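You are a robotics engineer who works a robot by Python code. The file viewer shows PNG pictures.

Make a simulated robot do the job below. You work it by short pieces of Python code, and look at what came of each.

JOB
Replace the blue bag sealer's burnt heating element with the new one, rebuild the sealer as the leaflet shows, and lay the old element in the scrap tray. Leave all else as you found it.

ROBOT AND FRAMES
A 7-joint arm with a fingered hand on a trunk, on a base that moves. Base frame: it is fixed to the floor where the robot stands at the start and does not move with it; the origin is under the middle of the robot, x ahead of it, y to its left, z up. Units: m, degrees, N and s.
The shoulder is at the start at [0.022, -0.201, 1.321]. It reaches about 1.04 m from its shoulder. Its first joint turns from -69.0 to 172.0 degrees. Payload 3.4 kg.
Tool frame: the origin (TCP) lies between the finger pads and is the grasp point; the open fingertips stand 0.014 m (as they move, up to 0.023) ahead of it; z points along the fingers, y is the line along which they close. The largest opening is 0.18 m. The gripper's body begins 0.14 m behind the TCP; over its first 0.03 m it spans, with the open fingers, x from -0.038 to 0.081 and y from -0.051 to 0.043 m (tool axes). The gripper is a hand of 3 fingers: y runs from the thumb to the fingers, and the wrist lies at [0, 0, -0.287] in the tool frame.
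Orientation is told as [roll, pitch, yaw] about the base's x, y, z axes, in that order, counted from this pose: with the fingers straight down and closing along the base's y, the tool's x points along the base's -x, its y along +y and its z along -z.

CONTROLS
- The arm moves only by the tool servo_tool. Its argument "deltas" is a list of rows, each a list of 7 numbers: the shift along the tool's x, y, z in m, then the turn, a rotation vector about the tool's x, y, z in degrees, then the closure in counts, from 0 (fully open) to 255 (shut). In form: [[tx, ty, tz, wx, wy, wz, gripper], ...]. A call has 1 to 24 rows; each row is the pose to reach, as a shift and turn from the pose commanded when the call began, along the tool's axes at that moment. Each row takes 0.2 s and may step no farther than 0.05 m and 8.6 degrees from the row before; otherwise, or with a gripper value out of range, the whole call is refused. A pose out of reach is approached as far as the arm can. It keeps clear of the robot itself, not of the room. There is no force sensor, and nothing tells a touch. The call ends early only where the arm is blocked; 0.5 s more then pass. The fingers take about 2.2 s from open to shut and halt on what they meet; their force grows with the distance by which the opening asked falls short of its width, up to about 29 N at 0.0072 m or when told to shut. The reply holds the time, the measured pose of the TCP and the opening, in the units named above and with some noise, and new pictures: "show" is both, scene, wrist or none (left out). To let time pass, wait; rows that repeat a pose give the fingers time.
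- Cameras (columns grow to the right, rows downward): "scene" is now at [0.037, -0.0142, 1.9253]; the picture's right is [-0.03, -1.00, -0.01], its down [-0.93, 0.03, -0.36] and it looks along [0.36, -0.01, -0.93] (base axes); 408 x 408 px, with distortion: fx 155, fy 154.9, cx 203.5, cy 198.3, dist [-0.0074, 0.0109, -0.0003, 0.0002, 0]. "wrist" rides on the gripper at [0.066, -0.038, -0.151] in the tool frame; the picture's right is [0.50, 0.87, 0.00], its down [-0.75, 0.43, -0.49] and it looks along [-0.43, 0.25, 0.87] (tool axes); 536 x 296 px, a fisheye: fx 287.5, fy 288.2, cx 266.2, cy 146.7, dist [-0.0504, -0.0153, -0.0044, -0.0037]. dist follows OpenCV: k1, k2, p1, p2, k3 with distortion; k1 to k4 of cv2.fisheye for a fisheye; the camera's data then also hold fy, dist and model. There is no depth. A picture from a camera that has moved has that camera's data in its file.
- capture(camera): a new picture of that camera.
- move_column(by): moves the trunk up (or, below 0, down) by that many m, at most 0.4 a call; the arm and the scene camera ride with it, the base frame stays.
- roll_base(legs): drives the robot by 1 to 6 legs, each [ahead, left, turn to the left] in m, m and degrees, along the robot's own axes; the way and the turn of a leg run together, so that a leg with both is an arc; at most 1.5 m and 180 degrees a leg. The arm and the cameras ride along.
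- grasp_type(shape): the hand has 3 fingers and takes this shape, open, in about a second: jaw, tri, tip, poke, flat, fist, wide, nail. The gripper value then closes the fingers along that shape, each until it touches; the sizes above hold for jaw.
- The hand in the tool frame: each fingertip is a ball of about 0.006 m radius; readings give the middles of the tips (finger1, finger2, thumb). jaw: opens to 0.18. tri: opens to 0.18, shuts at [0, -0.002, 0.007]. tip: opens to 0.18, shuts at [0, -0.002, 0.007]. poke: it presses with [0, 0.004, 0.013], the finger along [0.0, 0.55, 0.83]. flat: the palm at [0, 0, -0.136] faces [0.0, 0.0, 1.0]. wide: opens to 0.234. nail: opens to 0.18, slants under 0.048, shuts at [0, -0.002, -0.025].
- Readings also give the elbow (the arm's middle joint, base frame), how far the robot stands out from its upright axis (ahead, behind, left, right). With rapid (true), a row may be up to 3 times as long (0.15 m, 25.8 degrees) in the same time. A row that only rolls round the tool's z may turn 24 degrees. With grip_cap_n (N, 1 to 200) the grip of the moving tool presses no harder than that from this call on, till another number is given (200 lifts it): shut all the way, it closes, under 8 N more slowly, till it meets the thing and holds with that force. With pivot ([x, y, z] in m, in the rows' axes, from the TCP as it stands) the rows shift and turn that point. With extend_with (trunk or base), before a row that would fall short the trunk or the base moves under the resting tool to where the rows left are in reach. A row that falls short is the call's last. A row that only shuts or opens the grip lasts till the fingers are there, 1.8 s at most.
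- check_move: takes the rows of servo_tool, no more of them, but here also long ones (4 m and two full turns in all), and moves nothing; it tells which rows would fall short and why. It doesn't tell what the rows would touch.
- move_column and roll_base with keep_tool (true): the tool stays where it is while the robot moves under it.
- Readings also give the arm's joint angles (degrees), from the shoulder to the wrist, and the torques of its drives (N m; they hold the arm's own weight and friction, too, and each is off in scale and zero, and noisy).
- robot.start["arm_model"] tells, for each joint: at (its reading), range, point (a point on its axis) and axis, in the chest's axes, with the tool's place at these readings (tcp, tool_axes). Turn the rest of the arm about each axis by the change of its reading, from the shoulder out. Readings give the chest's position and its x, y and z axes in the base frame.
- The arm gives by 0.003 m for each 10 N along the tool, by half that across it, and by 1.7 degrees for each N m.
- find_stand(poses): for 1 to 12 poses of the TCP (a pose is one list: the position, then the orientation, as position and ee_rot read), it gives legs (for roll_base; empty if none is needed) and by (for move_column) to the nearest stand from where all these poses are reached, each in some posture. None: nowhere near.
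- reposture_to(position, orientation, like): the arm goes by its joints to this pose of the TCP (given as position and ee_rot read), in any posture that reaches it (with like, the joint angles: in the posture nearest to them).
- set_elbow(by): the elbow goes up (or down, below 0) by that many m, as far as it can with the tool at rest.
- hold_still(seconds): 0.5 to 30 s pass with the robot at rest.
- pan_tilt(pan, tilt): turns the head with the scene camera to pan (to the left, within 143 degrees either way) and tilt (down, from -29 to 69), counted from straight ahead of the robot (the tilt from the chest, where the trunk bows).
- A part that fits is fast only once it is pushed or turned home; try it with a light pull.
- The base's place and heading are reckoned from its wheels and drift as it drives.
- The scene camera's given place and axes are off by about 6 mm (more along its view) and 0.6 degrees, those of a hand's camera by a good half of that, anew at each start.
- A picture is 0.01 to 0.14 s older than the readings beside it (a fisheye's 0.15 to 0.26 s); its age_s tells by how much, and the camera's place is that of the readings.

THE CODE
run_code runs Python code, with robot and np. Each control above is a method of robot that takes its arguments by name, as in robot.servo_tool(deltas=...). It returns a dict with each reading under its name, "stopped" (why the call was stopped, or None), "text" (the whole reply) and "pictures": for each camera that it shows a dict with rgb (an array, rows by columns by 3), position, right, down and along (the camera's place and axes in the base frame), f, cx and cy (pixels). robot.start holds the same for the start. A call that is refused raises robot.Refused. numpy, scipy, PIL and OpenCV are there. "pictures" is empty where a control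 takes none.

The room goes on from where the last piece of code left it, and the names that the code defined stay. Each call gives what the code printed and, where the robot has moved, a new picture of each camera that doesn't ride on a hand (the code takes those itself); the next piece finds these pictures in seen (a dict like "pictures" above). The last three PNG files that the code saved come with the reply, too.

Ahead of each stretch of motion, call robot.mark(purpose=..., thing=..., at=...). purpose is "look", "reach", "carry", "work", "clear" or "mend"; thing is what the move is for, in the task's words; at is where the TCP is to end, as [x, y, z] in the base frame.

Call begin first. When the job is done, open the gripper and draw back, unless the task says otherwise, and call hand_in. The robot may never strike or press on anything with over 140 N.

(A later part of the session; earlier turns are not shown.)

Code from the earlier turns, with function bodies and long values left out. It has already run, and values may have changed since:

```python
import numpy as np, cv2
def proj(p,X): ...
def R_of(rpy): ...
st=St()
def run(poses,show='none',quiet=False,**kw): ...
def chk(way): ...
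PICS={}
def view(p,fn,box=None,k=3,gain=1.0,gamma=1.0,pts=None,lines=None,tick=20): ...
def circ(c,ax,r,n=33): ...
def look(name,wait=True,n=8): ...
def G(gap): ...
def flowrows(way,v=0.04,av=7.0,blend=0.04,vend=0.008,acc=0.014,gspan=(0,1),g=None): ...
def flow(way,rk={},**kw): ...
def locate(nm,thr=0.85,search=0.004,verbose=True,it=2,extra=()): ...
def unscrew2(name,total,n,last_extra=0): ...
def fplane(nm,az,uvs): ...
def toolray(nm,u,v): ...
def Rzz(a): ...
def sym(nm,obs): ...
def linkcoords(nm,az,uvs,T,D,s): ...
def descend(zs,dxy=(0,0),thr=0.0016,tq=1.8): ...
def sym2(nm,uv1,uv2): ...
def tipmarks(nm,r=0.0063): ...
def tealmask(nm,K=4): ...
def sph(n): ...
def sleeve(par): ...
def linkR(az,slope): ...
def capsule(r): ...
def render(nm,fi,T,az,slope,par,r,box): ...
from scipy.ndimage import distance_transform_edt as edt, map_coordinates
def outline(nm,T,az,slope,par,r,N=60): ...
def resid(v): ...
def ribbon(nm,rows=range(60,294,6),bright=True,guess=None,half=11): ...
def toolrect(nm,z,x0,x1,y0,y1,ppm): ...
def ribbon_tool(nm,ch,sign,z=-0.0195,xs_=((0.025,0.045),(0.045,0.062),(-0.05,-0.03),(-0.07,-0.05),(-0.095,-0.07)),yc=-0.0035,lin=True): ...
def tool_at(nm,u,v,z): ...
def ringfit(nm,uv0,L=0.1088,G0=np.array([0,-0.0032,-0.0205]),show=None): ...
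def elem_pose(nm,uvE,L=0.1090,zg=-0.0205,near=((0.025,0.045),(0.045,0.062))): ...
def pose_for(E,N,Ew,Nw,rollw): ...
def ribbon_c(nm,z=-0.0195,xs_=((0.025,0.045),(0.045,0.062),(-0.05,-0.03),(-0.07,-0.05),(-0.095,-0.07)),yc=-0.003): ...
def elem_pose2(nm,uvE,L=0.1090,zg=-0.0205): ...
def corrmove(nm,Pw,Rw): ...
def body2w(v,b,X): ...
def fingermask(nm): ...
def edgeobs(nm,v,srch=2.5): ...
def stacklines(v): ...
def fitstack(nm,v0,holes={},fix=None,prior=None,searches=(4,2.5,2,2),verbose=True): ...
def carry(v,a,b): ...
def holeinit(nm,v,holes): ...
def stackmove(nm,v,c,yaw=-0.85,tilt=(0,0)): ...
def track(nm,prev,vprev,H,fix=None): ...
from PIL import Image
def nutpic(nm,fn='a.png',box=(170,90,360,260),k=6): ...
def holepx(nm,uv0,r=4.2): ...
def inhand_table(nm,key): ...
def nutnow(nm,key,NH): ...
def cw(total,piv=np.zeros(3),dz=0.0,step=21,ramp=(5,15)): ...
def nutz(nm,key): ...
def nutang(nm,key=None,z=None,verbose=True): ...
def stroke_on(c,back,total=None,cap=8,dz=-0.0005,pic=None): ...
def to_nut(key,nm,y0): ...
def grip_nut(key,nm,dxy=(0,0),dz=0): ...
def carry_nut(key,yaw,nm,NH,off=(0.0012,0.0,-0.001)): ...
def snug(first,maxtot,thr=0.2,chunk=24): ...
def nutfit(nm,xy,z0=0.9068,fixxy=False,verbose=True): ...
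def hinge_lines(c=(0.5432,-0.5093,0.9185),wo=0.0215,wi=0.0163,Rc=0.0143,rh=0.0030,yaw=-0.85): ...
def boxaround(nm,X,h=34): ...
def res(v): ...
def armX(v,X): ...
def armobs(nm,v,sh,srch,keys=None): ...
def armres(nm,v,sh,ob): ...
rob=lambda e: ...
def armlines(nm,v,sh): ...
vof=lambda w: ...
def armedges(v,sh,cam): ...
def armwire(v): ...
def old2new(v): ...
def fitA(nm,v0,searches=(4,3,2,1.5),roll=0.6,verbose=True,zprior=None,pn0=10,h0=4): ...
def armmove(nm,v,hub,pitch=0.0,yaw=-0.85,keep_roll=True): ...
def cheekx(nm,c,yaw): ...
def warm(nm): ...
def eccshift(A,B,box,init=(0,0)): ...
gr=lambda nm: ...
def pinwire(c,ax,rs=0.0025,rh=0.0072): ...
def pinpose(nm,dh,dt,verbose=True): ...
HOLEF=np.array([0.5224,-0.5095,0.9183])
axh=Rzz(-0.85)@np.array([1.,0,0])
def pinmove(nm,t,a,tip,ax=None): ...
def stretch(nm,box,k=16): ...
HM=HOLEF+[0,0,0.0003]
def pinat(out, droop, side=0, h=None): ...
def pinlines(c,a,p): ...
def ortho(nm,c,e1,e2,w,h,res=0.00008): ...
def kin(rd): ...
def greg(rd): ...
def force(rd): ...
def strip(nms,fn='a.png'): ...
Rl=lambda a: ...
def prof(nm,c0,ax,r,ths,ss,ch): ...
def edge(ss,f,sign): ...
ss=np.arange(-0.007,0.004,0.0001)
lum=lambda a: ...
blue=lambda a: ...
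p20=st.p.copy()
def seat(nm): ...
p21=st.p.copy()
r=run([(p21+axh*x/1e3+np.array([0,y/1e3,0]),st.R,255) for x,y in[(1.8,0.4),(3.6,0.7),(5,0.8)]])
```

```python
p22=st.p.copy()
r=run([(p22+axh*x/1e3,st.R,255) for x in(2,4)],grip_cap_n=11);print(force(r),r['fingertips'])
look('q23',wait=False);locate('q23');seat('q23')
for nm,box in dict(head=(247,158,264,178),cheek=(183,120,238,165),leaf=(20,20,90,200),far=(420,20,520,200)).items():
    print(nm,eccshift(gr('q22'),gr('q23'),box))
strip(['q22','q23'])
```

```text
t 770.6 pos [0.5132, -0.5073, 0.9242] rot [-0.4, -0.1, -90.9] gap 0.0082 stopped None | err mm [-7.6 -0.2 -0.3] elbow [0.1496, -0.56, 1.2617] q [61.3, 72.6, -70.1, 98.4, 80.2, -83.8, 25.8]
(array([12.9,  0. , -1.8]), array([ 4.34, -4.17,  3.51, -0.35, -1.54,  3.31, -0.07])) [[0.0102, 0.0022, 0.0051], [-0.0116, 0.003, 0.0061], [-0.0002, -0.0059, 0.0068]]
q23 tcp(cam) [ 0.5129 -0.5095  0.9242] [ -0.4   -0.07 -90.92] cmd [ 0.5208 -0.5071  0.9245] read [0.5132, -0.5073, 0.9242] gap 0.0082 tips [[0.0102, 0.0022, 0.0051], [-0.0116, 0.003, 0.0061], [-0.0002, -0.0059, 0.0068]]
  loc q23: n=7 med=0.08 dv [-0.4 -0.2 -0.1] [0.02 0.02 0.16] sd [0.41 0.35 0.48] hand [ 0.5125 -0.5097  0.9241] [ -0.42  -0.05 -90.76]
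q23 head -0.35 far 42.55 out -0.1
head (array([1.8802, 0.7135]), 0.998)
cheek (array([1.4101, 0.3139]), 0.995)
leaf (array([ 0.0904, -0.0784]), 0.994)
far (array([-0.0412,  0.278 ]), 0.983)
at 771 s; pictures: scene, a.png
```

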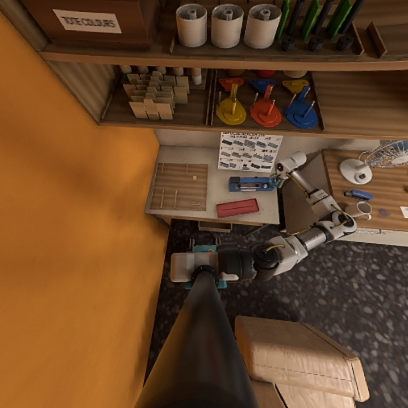

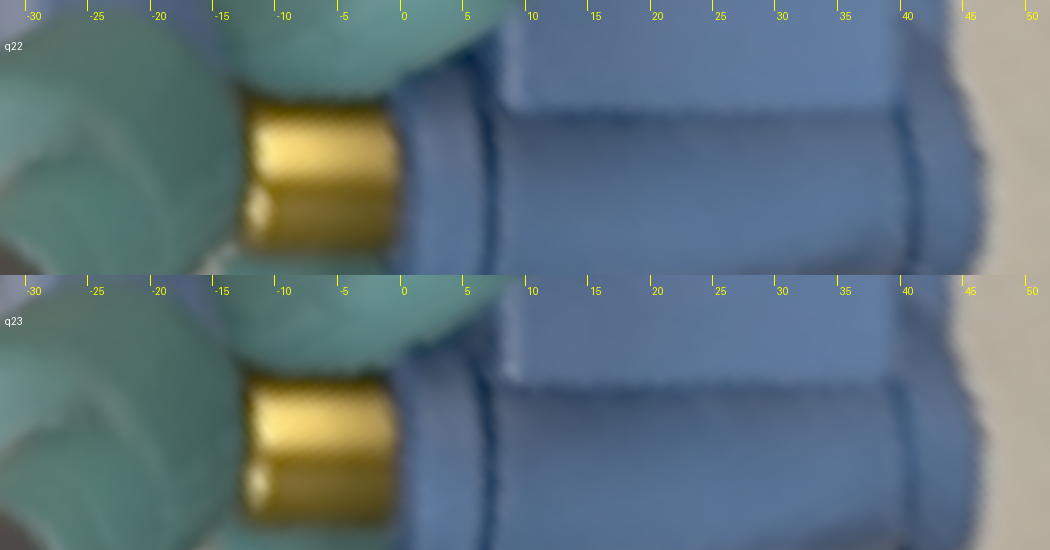

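```python
robot.mark(purpose='work',thing='hinge pin (light pull check)',at=[0.506,-0.5092,0.9245])
p23=st.p.copy()
r=run([(p23-axh*x/1e3,st.R,255) for x in(3.5,7,9.5,11)],grip_cap_n=8);print(force(r),r['fingertips'])
look('q24',wait=False);locate('q24');seat('q24')
r=run([(p23-axh*x/1e3,st.R,255) for x in(12.3,13.5)]);print(force(r),r['fingertips'])
look('q25',wait=False);locate('q25');seat('q25')
for nm,box in dict(head=(247,158,264,178),cheek=(183,120,238,165)).items():
    print(nm,eccshift(gr('q21'),gr('q24'),box),eccshift(gr('q21'),gr('q25'),box))
strip(['q23','q24','q25'])
```

```text
t 771.9 pos [0.5088, -0.5066, 0.9248] rot [0.1, 0.0, -90.8] gap 0.0063 stopped None | err mm [-1.   0.3  0.3] elbow [0.1473, -0.5645, 1.2623] q [60.8, 73.9, -69.8, 100.3, 80.2, -83.1, 26.4]
(array([1.5, 0.8, 0.3]), array([ 0.28, -0.27,  0.68,  0.56, -0.04,  0.52,  0.04])) [[0.0102, 0.0046, 0.0076], [-0.0125, 0.0058, 0.0073], [-0.0006, -0.0027, 0.0066]]
q24 tcp(cam) [ 0.5088 -0.5084  0.9253] [  0.09  -0.02 -90.82] cmd [ 0.5098 -0.5069  0.9245] read [0.5088, -0.5066, 0.9248] gap 0.0063 tips [[0.0102, 0.0046, 0.0076], [-0.0125, 0.0058, 0.0073], [-0.0006, -0.0027, 0.0066]]
  loc q24: n=7 med=0.11 dv [ 0.1 -0.7 -0.6] [-0.01  0.03  0.11] sd [0.45 0.39 0.49] hand [ 0.5089 -0.5091  0.9247] [  0.06  -0.02 -90.71]
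q24 head -0.79 far 42.15 out -0.06
t 772.7 pos [0.507, -0.5071, 0.9251] rot [0.2, 0.0, -90.8] gap 0.0062 stopped None | err mm [-0.3 -0.2  0.6] elbow [0.145, -0.5626, 1.263] q [60.7, 74.2, -69.8, 100.8, 80.2, -82.9, 26.6]
(array([-0.2,  0.6,  0. ]), array([-0.67,  0.18,  0.12,  0.38,  0.17,  0.06,  0.03])) [[0.01, 0.0063, 0.0065], [-0.0125, 0.0058, 0.0073], [-0.0006, -0.0027, 0.0066]]
q25 tcp(cam) [ 0.5072 -0.508   0.9256] [  0.17   0.05 -90.78] cmd [ 0.5073 -0.5069  0.9245] read [0.507, -0.5071, 0.9251] gap 0.0062 tips [[0.01, 0.0063, 0.0065], [-0.0125, 0.0058, 0.0073], [-0.0006, -0.0027, 0.0066]]
  loc q25: n=7 med=0.12 dv [ 0.9 -0.8 -0.4] [-0.01  0.02  0.11] sd [0.43 0.37 0.49] hand [ 0.508  -0.5088  0.9252] [  0.15   0.04 -90.67]
q25 head -0.55 far 42.34 out -0.11
head (array([0.5726, 0.1769]), 0.998) (array([-0.3759, -0.6247]), 0.994)
cheek (array([ 0.9687, -0.3551]), 0.992) (array([ 0.5095, -0.8439]), 0.992)
at 773 s; pictures: scene, a.png
```

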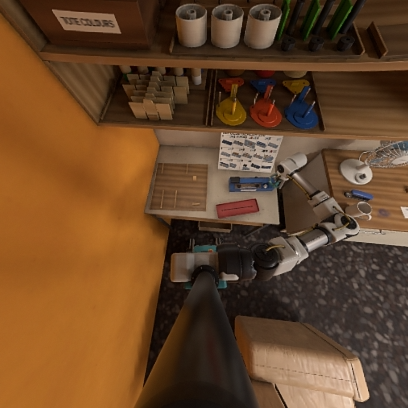

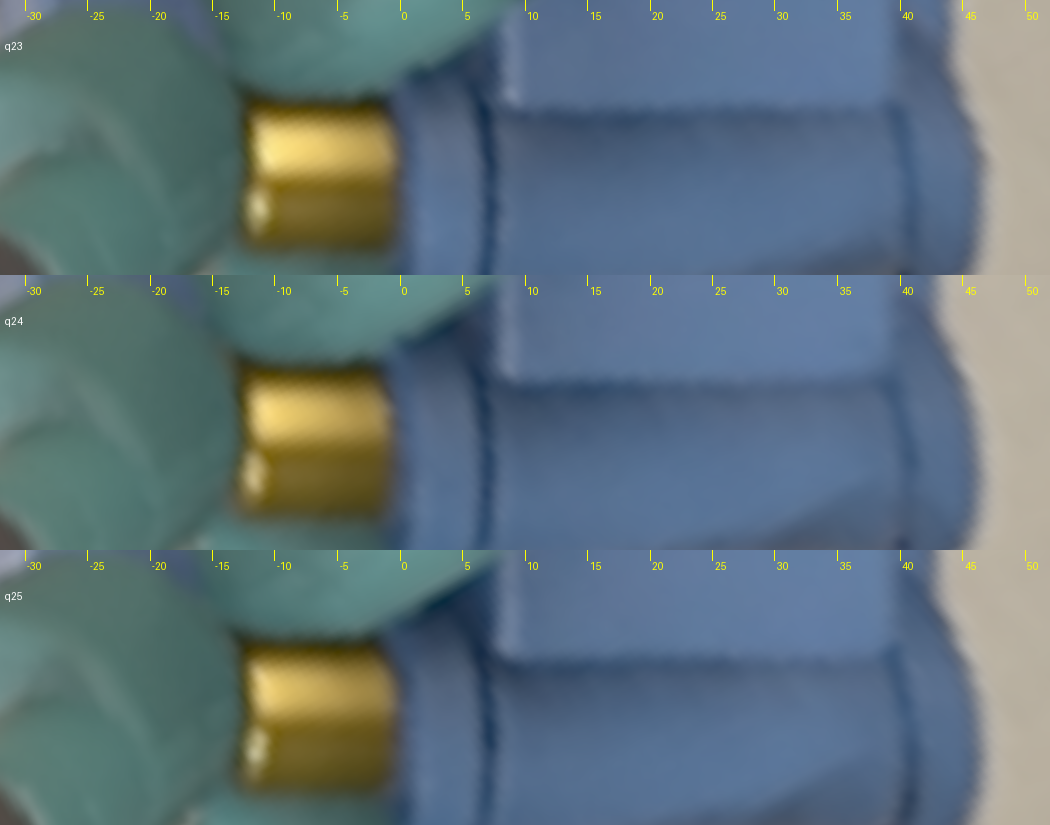

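```python
r=run([(p23-axh*x/1e3,st.R,255) for x in(14.6,15.7)]);print(force(r),r['fingertips'])
look('q26',wait=False);locate('q26');seat('q26')
for nm,box in dict(head=(247,158,264,178),cheek=(183,120,238,165)).items():
    print(nm,eccshift(gr('q25'),gr('q26'),box))
strip(['q25','q26'])
```

```text
t 773.3 pos [0.5052, -0.5062, 0.9255] rot [0.2, 0.0, -90.8] gap 0.0062 stopped None | err mm [0.1 0.7 1. ] elbow [0.1406, -0.5622, 1.2676] q [60.6, 74.5, -69.8, 101.1, 80.3, -82.8, 26.7]
(array([-0.3,  0.1, -0. ]), array([-0.33,  0.59, -0.05,  0.04,  0.12, -0.  , -0.02])) [[0.01, 0.0063, 0.0065], [-0.0125, 0.0058, 0.0073], [-0.0001, -0.0018, 0.0056]]
q26 tcp(cam) [ 0.5048 -0.5087  0.9257] [  0.19  -0.01 -90.75] cmd [ 0.5051 -0.5069  0.9245] read [0.5052, -0.5062, 0.9255] gap 0.0062 tips [[0.01, 0.0063, 0.0065], [-0.0125, 0.0058, 0.0073], [-0.0001, -0.0018, 0.0056]]
  loc q26: n=7 med=0.13 dv [ 1.5 -0.1 -0.5] [0.02 0.02 0.1 ] sd [0.43 0.37 0.49] hand [ 0.5064 -0.5088  0.9253] [  0.17   0.01 -90.65]
q26 head -1.56 far 42.2 out 0.76
head (array([-0.4918, -0.2268]), 0.993)
cheek (array([-1.6907, -0.7369]), 0.995)
at 773 s; pictures: scene, a.png
```

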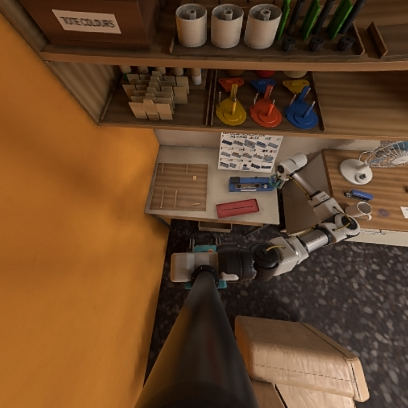

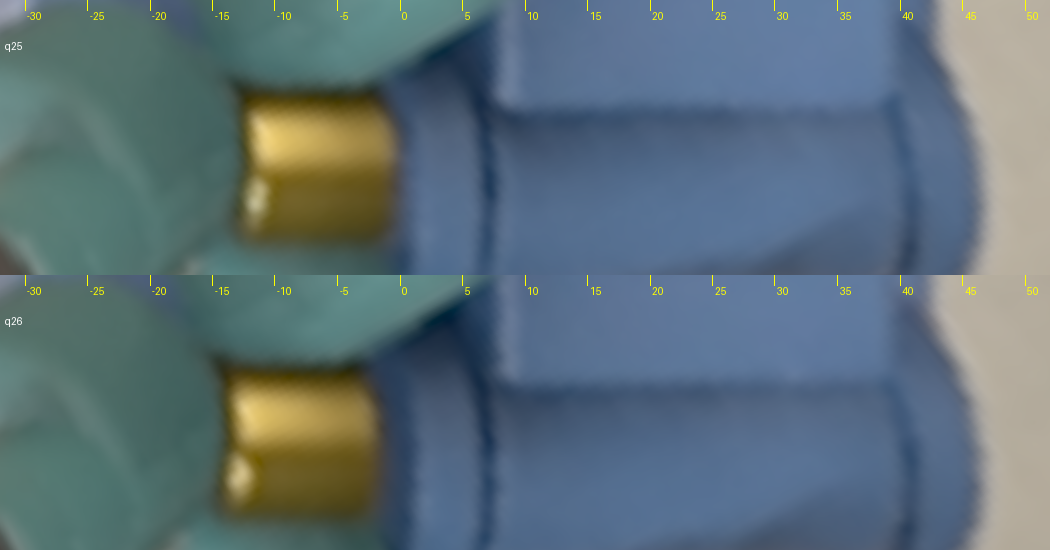

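```python
robot.mark(purpose='work',thing='hinge pin',at=[0.509,-0.5092,0.9247])
p26=st.p.copy()
r=run([(p26+axh*x/1e3,st.R,255) for x in(2.5,4.5,5.8)]);print(force(r),r['fingertips'])
robot.mark(purpose='clear',thing='hinge pin',at=[0.505,-0.5092,0.925])
g28=G(0.028)
r=run([(p26+axh*4.5/1e3,st.R,g28),(p26+axh*2.0/1e3,st.R,g28),(p26+axh*0.5/1e3,st.R,g28)]);print(force(r),r['fingertips'])
look('q27',wait=False);locate('q27');seat('q27')
strip(['p4','q27'])
view('q27','b.png',box=(165,105,325,225),k=7,gamma=0.7,tick=10)
```

```text
t 774.2 pos [0.5094, -0.5071, 0.9254] rot [0.1, 0.0, -90.8] gap 0.006 stopped None | err mm [-1.5 -0.2  0.9] elbow [0.1453, -0.5594, 1.2628] q [60.8, 73.9, -69.7, 100.3, 80.3, -83.2, 26.3]
(array([ 1.8, -0.3,  0.6]), array([ 1.02, -0.78,  0.89, -0.3 , -0.37,  0.38, -0.04])) [[0.01, 0.0063, 0.0065], [-0.0125, 0.0058, 0.0073], [0.0003, -0.003, 0.006]]
t 775.4 pos [0.5037, -0.5071, 0.9244] rot [0.2, 0.0, -90.8] gap 0.029 stopped None | err mm [-1.9 -0.2 -0.1] elbow [0.1421, -0.5626, 1.265] q [60.4, 74.6, -69.7, 101.1, 80.3, -82.7, 26.6]
(array([-0.3, -0. , -0.1]), array([-0.16, -0.  , -0.07, -0.16,  0.06, -0.09, -0.07])) [[0.0187, 0.0103, 0.0069], [-0.0197, 0.0114, 0.0069], [0.0007, -0.019, 0.0067]]
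q27 tcp(cam) [ 0.5046 -0.5096  0.9229] [  0.13   0.08 -90.79] cmd [ 0.5056 -0.5069  0.9245] read [0.5037, -0.5071, 0.9244] gap 0.029 tips [[0.0187, 0.0103, 0.0069], [-0.0197, 0.0114, 0.0069], [0.0007, -0.019, 0.0067]]
  loc q27: n=7 med=0.10 dv [0.9 0.1 1.5] [ 0.01 -0.03  0.17] sd [0.37 0.29 0.49] hand [ 0.5056 -0.5095  0.9244] [  0.17   0.09 -90.62]
q27 head -1.84 far 42.55 out 1.39
at 775 s; pictures: scene, a.png, b.png
```

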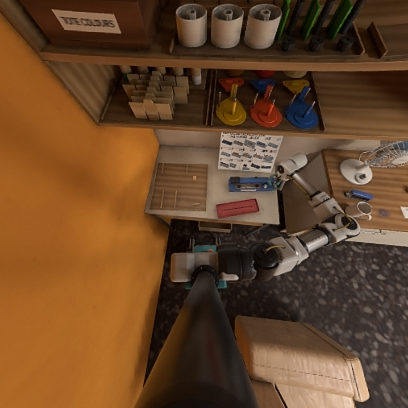

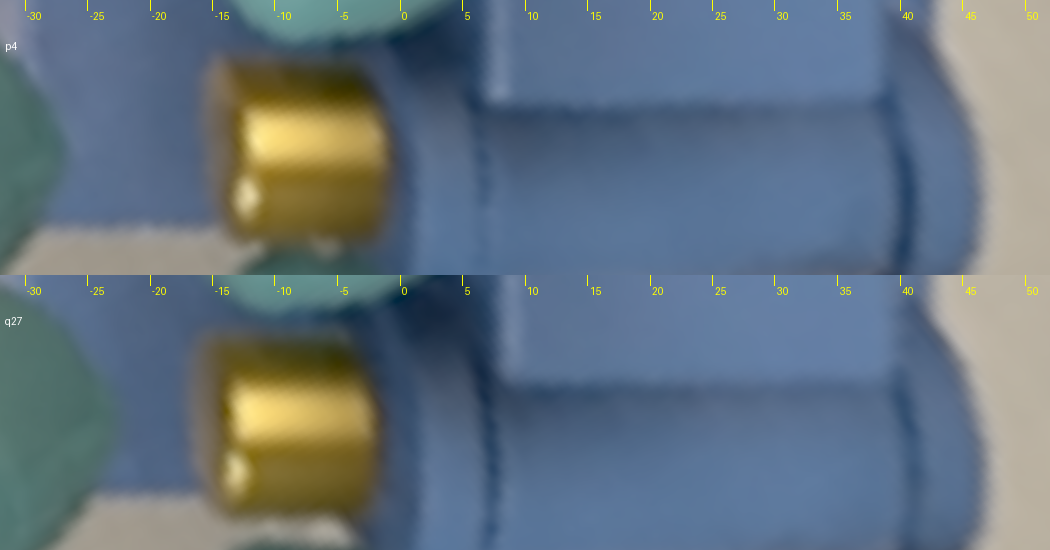

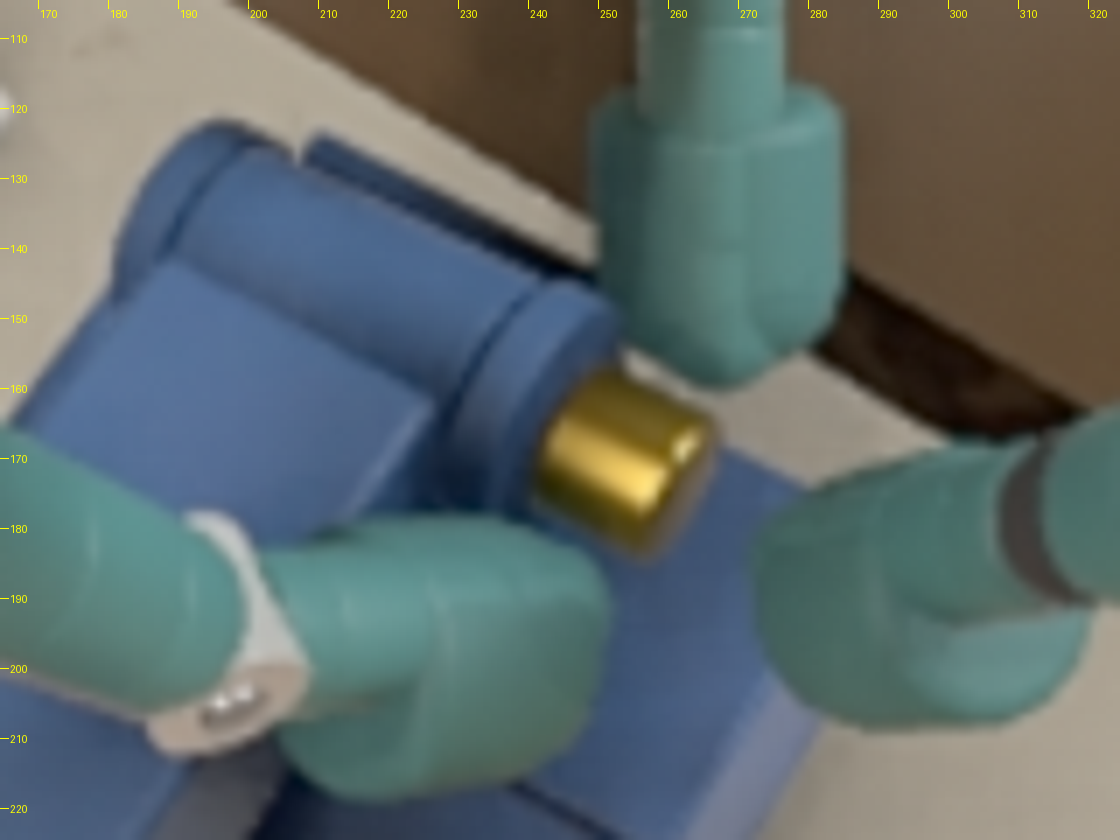

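```python
robot.mark(purpose='mend',thing='hinge pin (push flush)',at=[0.502,-0.509,0.9245])
y0,z0=-0.5070,0.9244
rows=[(0.5005,2.5,g28),(0.4955,5.5,g28),(0.4945,7.3,G(0.012)),(0.4945,7.3,255)]
r=run([(np.array([x,y0,z0]),Rl(a),g) for x,a,g in rows],grip_cap_n=10);print(r['fingertips'])
r=run([(np.array([x,y0,z0]),Rl(7.3),255) for x in(0.498,0.501,0.5035,0.5055,0.5065)]);print(force(r),r['fingertips'])
look('q28',wait=False);locate('q28');seat('q28')
strip(['q17','q28'])
```

```text
t 777.6 pos [0.493, -0.5067, 0.9256] rot [7.4, -0.2, -90.8] gap 0.0004 stopped None | err mm [-1.5  0.3  1.2] elbow [0.1026, -0.5776, 1.2838] q [56.7, 81.6, -70.0, 109.8, 76.6, -72.7, 30.1]
[[0.0057, 0.0035, 0.0075], [-0.0041, 0.0041, 0.0074], [-0.0005, -0.0031, 0.0067]]
t 778.9 pos [0.5014, -0.5066, 0.9247] rot [7.1, -0.2, -91.0] gap 0.0004 stopped None | err mm [-5.1  0.4  0.3] elbow [0.1121, -0.5739, 1.2789] q [57.1, 79.8, -69.6, 107.9, 76.7, -73.9, 29.6]
(array([ 6.5, -0.5,  0.1]), array([ 2.64, -1.64,  2.53, -0.94, -0.93,  1.53, -0.08])) [[0.0048, 0.0022, 0.0069], [-0.0036, 0.0019, 0.0069], [-0.0003, -0.0047, 0.007]]
q28 tcp(cam) [ 0.5006 -0.5081  0.9248] [  6.95  -0.17 -90.84] cmd [ 0.5065 -0.507   0.9244] read [0.5014, -0.5066, 0.9247] gap 0.0004 tips [[0.0048, 0.0022, 0.0069], [-0.0036, 0.0019, 0.0069], [-0.0003, -0.0047, 0.007]]
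  loc q28: n=8 med=0.08 dv [ 0.5 -0.4  0.9] [ 0.01 -0.01  0.13] sd [0.4  0.29 0.5 ] hand [ 0.5011 -0.5085  0.9257] [  6.97  -0.15 -90.71]
q28 head 0.18 far 43.23 out 0.05
at 779 s; pictures: scene, a.png
```

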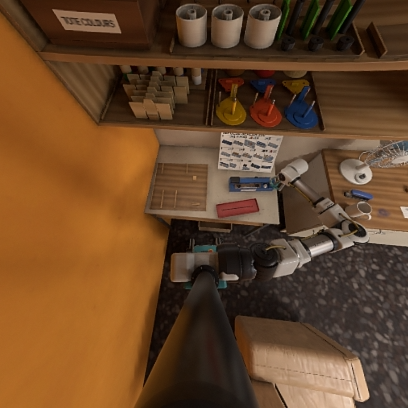

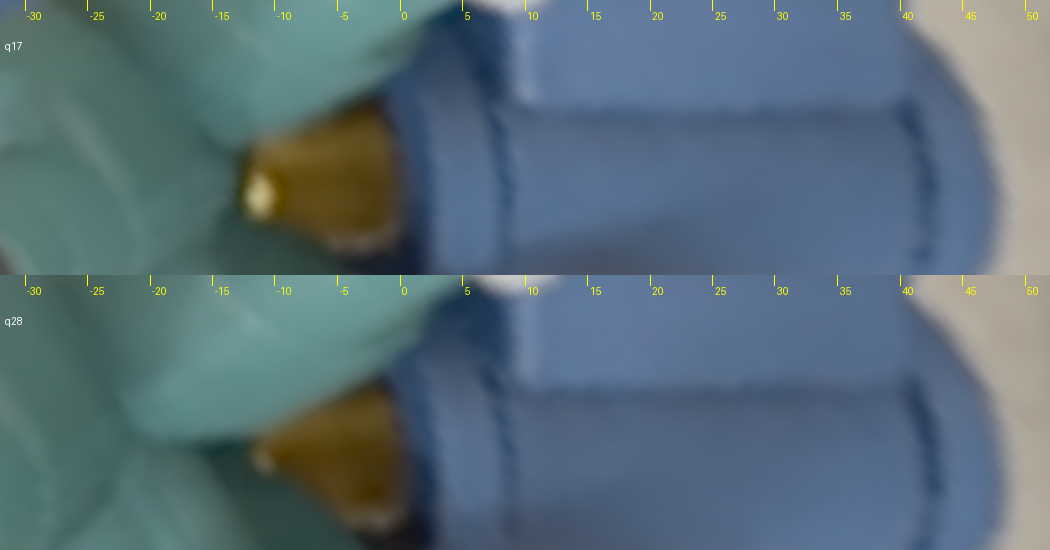

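```python
end=np.array([0.440,-0.450,1.005])
robot.mark(purpose='clear',thing='bag sealer',at=end.tolist())
rows=flowrows([(np.array([0.478,-0.507,0.9255]),Rl(7.3)),(np.array([0.462,-0.495,0.975]),Rl(8)),(end,R_of([10,0,-85]))],v=0.03,acc=0.009,blend=0.012,g=0,gspan=(0.3,1))
print(len(rows));print(chk(rows) if False else '')
r=run(rows,grip_cap_n=200)
look('z1');locate('z1');seat('z1')
view('z1','a.png',k=2.5,gamma=0.8)
u,v=proj(PICS['z1'],HM)[0];view('z1','b.png',box=(int(u-60),int(v-45),int(u+60),int(v+45)),k=9,gamma=0.7,tick=10)
view('z1','c.png',box=(int(u-60),int(v-45),int(u+60),int(v+45)),k=9,gamma=0.7,tick=10,lines=pinwire(HM-axh*0.006,axh)[:2]+[circ(HOLEF,axh,0.0123)])
```

```text
8

t 781.1 pos [0.4389, -0.4499, 1.0087] rot [10.2, -0.3, -85.1] gap 0.0733 stopped None | err mm [-1.1  0.1  3.7] elbow [0.0468, -0.5869, 1.3261] q [58.5, 91.3, -64.6, 129.1, 80.1, -76.3, 34.1]
z1 tcp(cam) [ 0.4387 -0.4517  1.0052] [ 10.11  -0.27 -84.99] cmd [ 0.44  -0.45   1.005] read [0.439, -0.4502, 1.0082] gap 0.1725 tips [[0.081, 0.0456, 0.0067], [-0.0817, 0.0465, 0.0068], [0.0004, -0.0929, 0.0068]]
  loc z1: n=13 med=0.15 dv [-0.2  0.3  1.4] [0.01 0.02 0.01] sd [0.39 0.32 0.41] hand [ 0.4385 -0.4514  1.0066] [ 10.09  -0.26 -84.98]
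z1 head -1.67 far 42.2 out 0.87
at 782 s; pictures: scene, a.png, b.png, c.png
```

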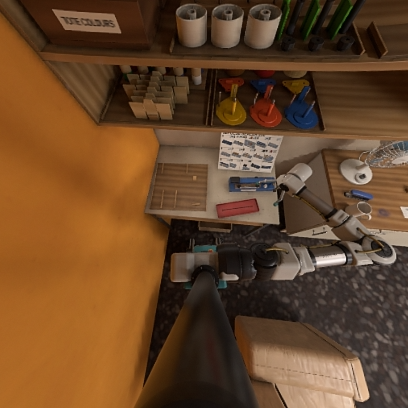

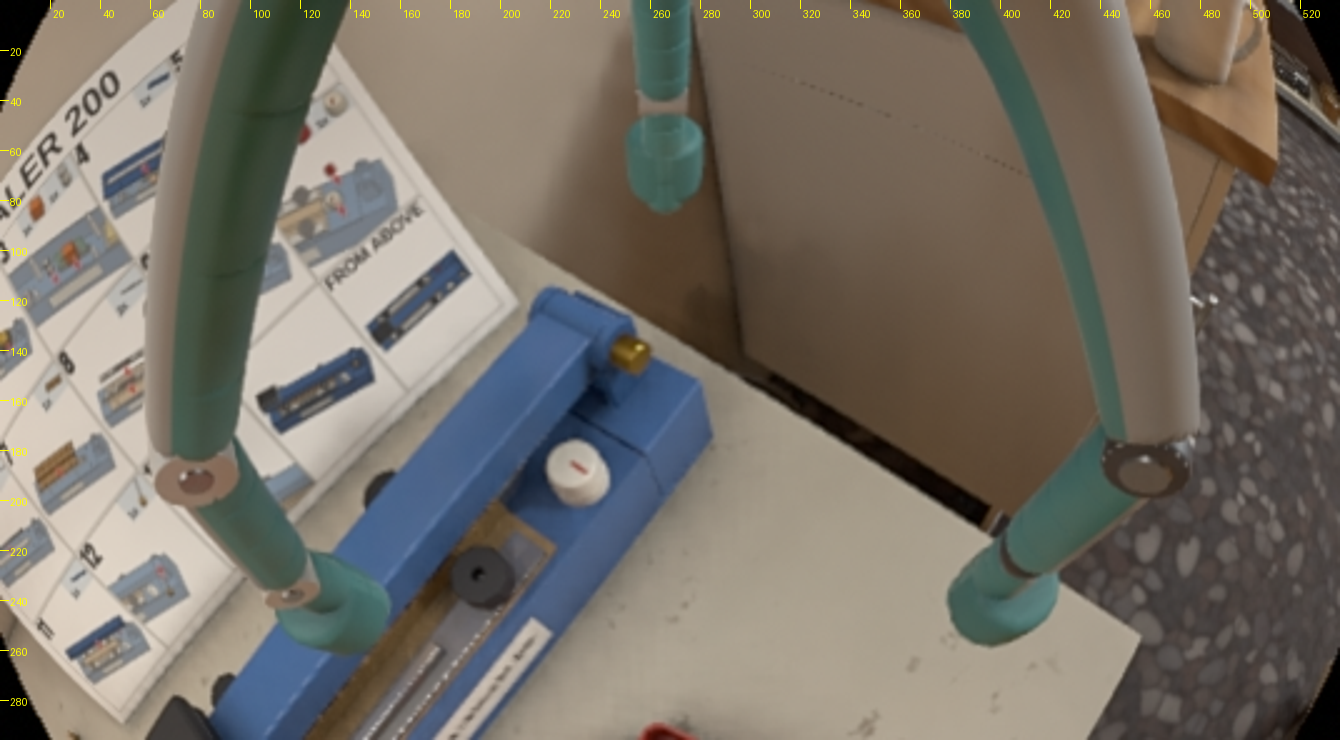

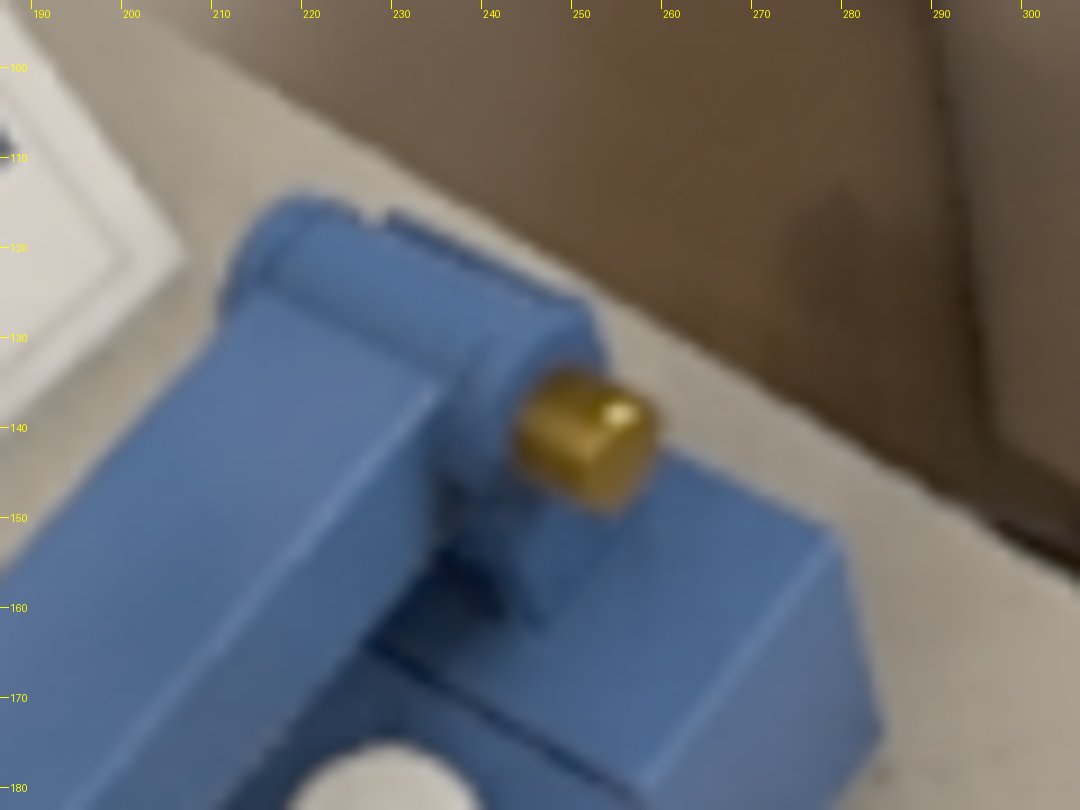

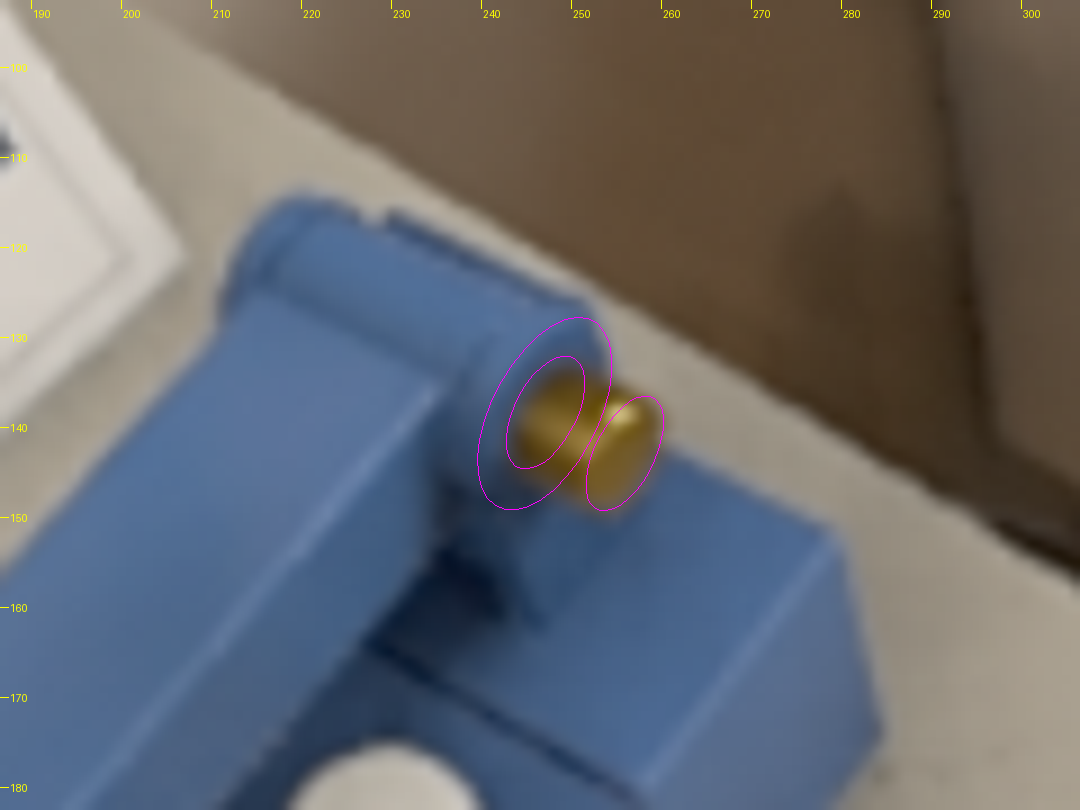

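```python
for k in ['p1','p1b','p1c','z1']:
    try: seat(k)
    except Exception as e: print(k,e)
strip(['p1','p1b','z1'])
acc=[robot.capture(camera='scene')['pictures']['scene'] for _ in range(8)]
now=np.mean([a['rgb'].astype(float) for a in acc],0).astype(np.uint8);s0=robot.start['pictures']['scene']
print(s0['position'],acc[0]['position'],s0['along'],acc[0]['along'])
def cr(a,box,k): 
    im=Image.fromarray(a).crop(box);return np.array(im.resize((im.width*k,im.height*k),Image.BICUBIC))
box=(135,120,305,245)
Image.fromarray(np.vstack([cr(s0['rgb'],box,6),cr(now,box,6)])).save('b.png')
Image.fromarray(np.hstack([cr(s0['rgb'],(0,0,408,408),2),cr(now,(0,0,408,408),2)])).save('c.png')
```

```text
p1 head -2.0 far 41.73 out 0.72
p1b head -2.0 far 41.73 out 0.72
p1c head -1.18 far 42.59 out 0.77
z1 head -1.67 far 42.2 out 0.87
[ 0.037  -0.0142  1.9253] [ 0.0379 -0.0134  1.9264] [ 0.3614 -0.0057 -0.9324] [ 0.3608 -0.0061 -0.9326]
at 782 s; pictures: a.png, b.png, c.png
```

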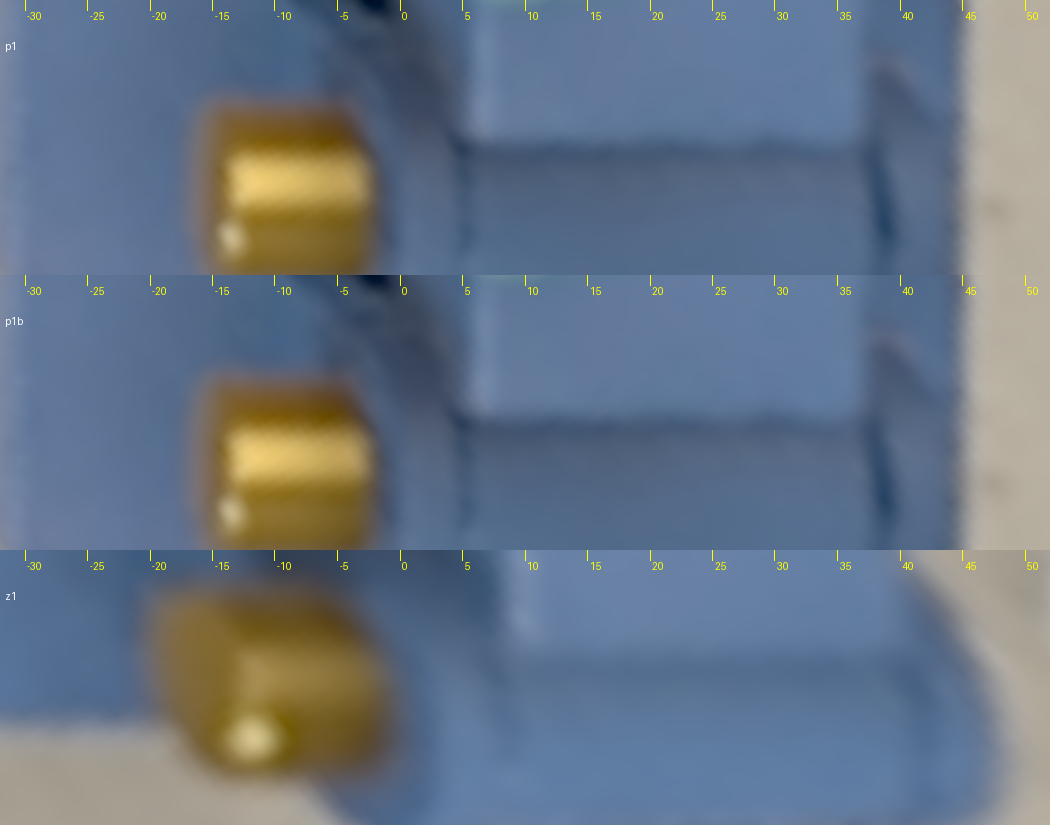

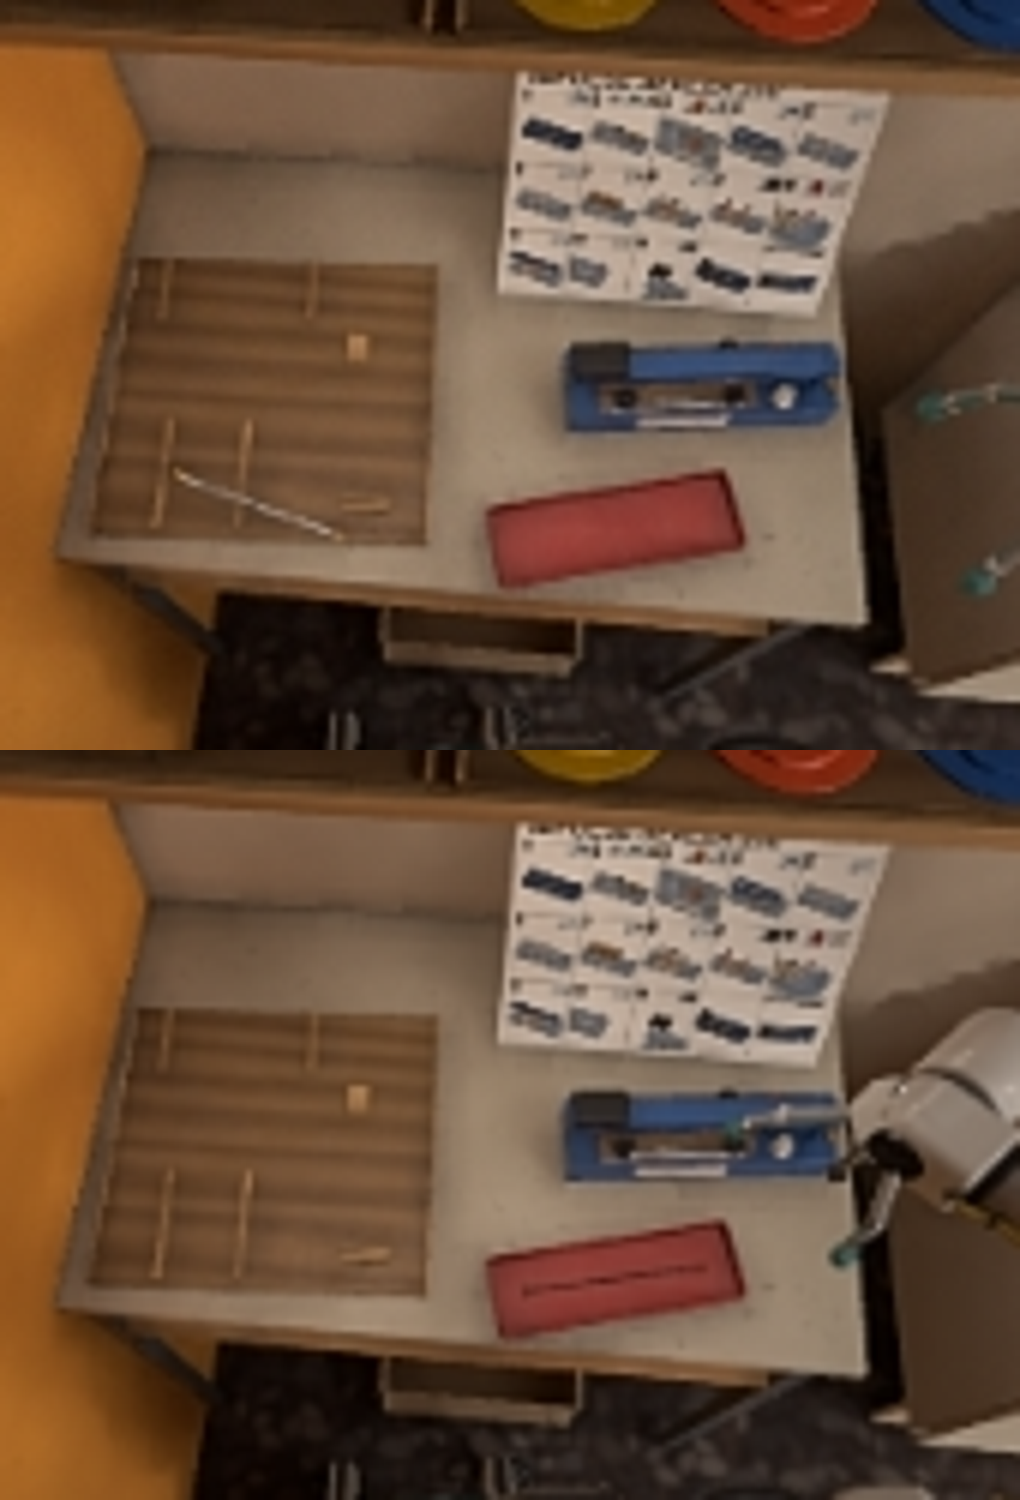

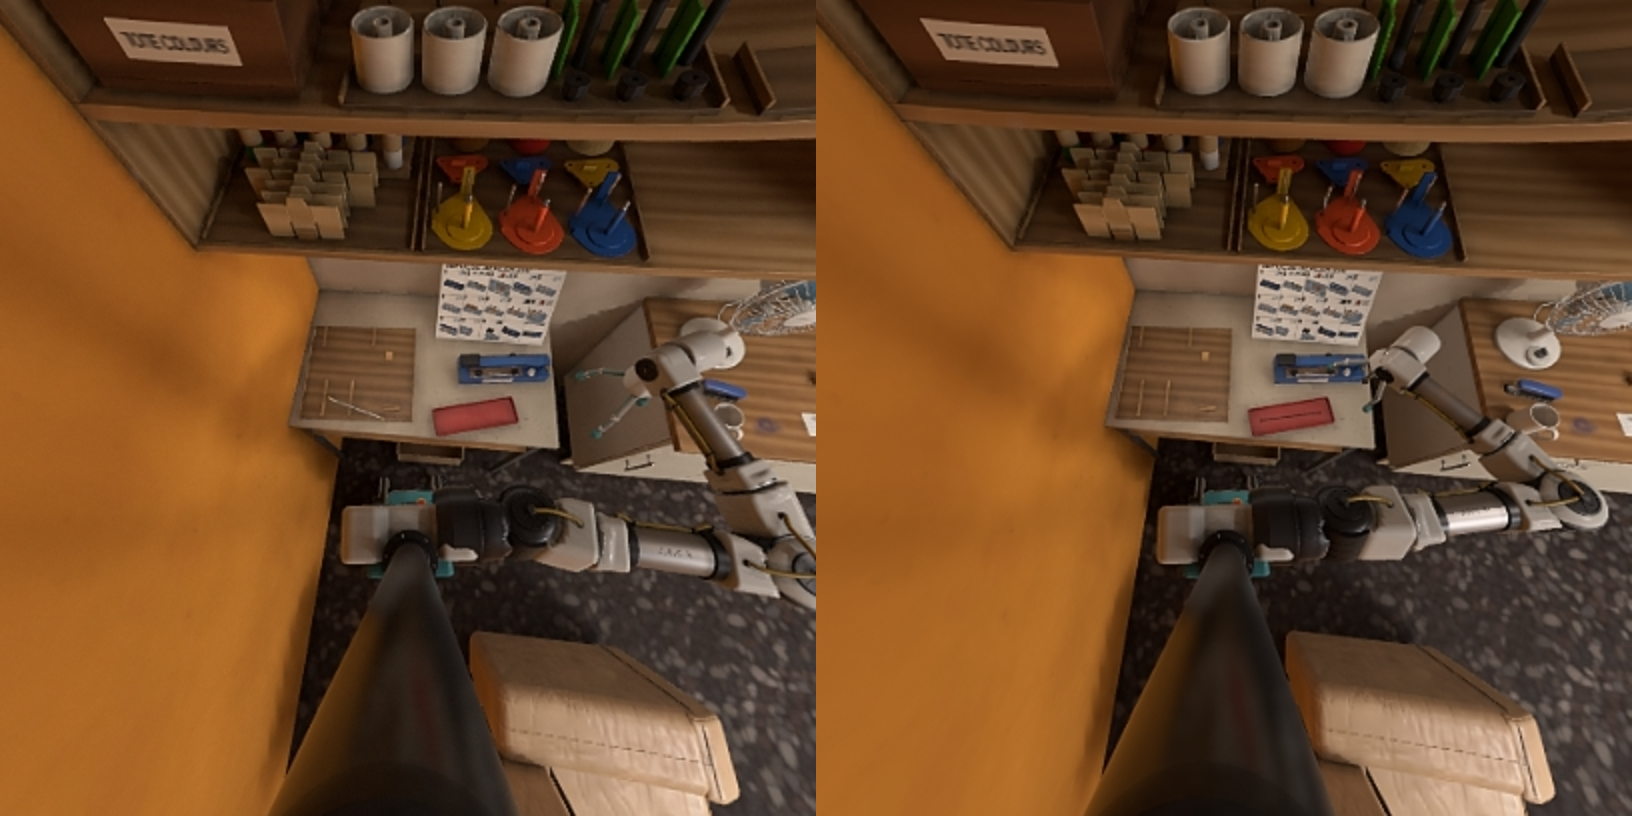

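```python
end=np.array([0.345,-0.510,1.055])
robot.mark(purpose='clear',thing='bag sealer',at=end.tolist())
r=flow([(end,R_of([10,0,-85]))],v=0.035,g=0)
look('z2');locate('z2')
view('z2','a.png',k=2.5,gamma=0.8)
acc=[robot.capture(camera='scene')['pictures']['scene'] for _ in range(8)]
now=np.mean([a['rgb'].astype(float) for a in acc],0).astype(np.uint8)
box=(205,160,295,230)
Image.fromarray(np.vstack([cr(s0['rgb'],box,10),cr(now,box,10)])).save('b.png')
```

```text
t 783.7 pos [0.3421, -0.5106, 1.0556] rot [10.3, -0.3, -85.1] gap 0.1798 stopped None | err mm [-2.9 -0.6  0.6] elbow [-0.0717, -0.5734, 1.3835] q [63.9, 110.6, -67.6, 135.2, 90.1, -72.5, 21.9]
z2 tcp(cam) [ 0.3425 -0.5117  1.0542] [ 10.09  -0.22 -84.99] cmd [ 0.345 -0.51   1.055] read [0.3421, -0.5108, 1.0555] gap 0.1798 tips [[0.0835, 0.0482, 0.0067], [-0.0823, 0.0478, 0.0074], [0.0001, -0.0968, 0.0065]]
  loc z2: n=12 med=0.21 dv [ 0.4 -0.5  1. ] [ 0.02 -0.05 -0.  ] sd [0.43 0.45 0.7 ] hand [ 0.3429 -0.5122  1.0552] [ 10.14  -0.2  -84.99]
at 784 s; pictures: scene, a.png, b.png
```

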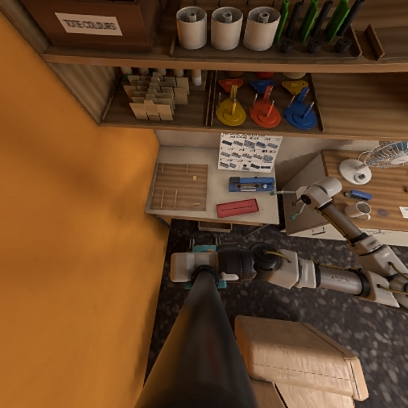

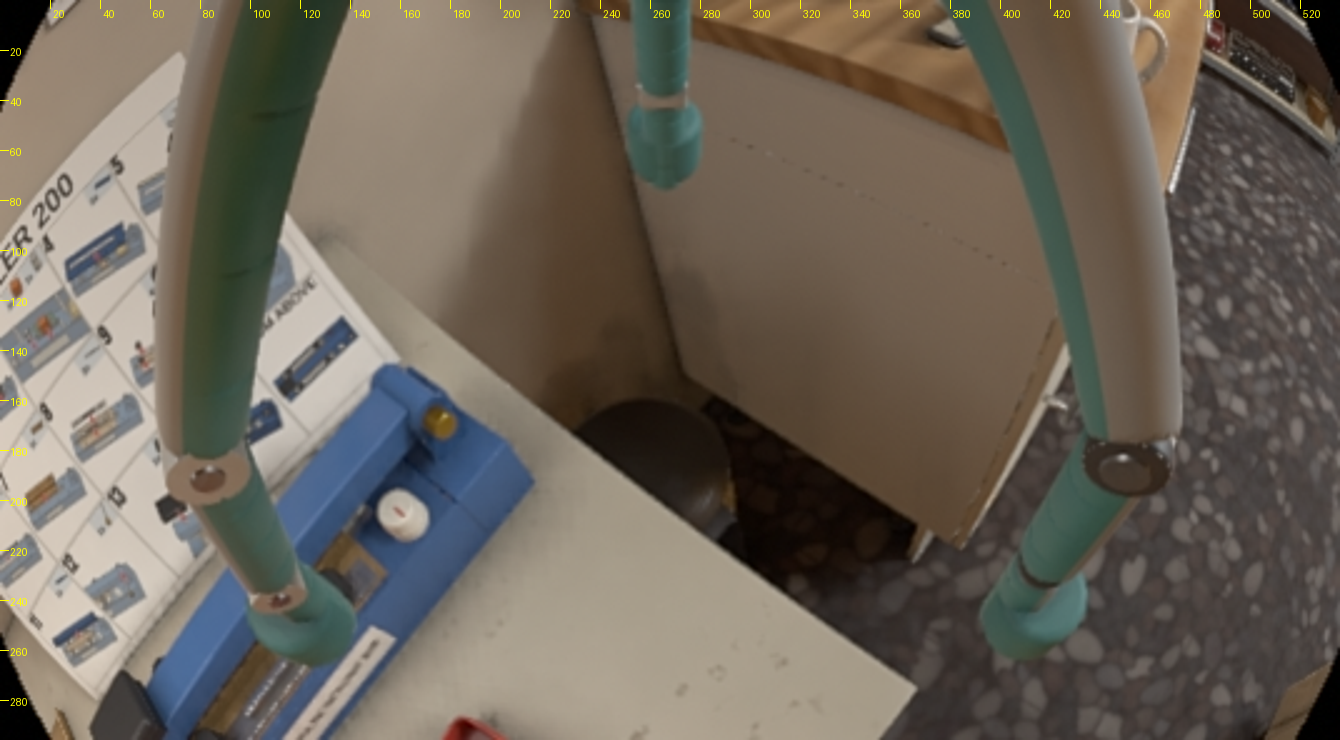

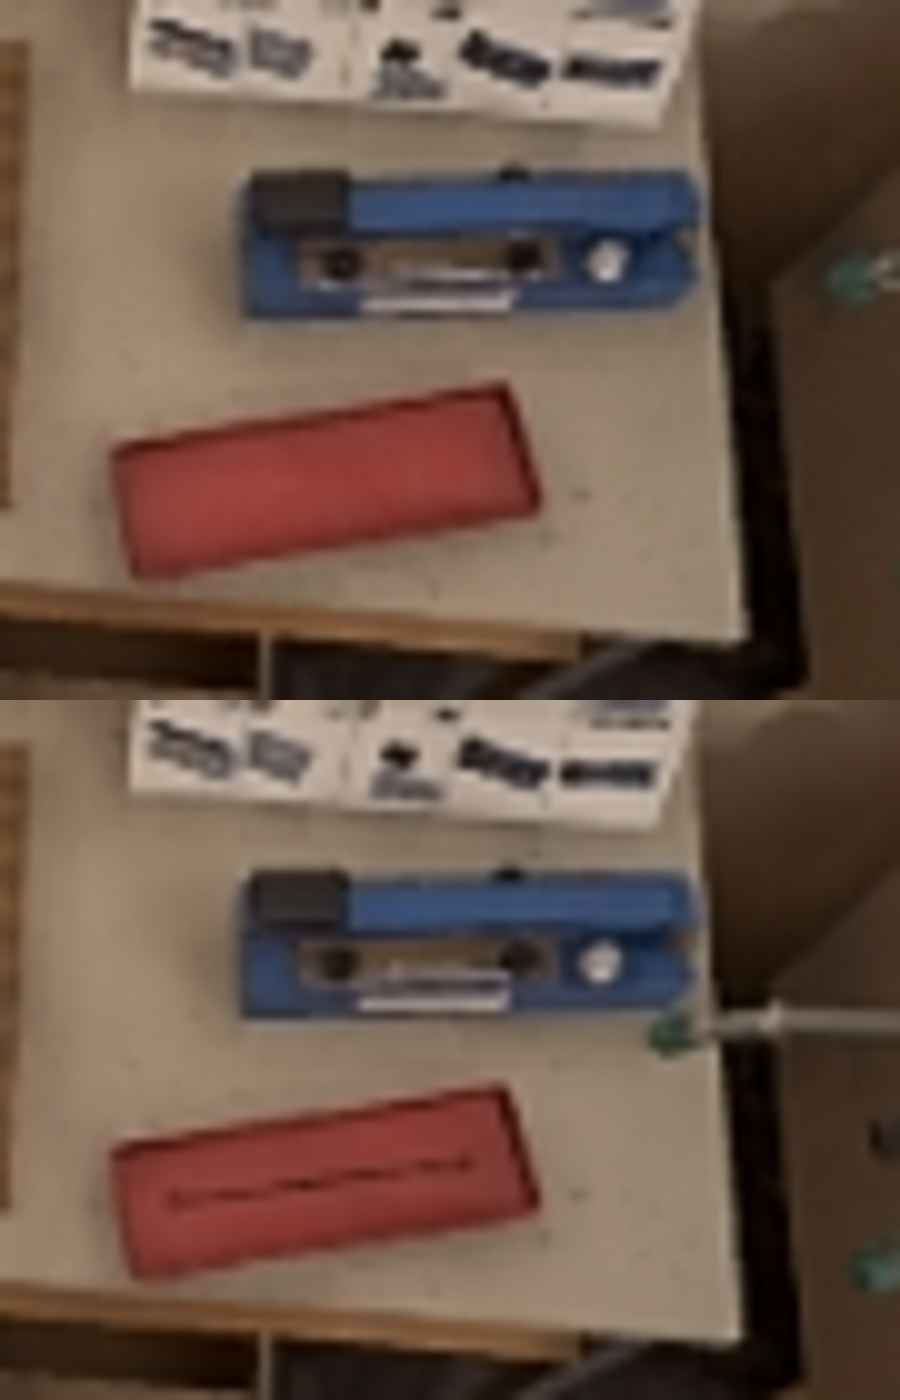

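Request:
hand_in()

```text
Handed in.
```

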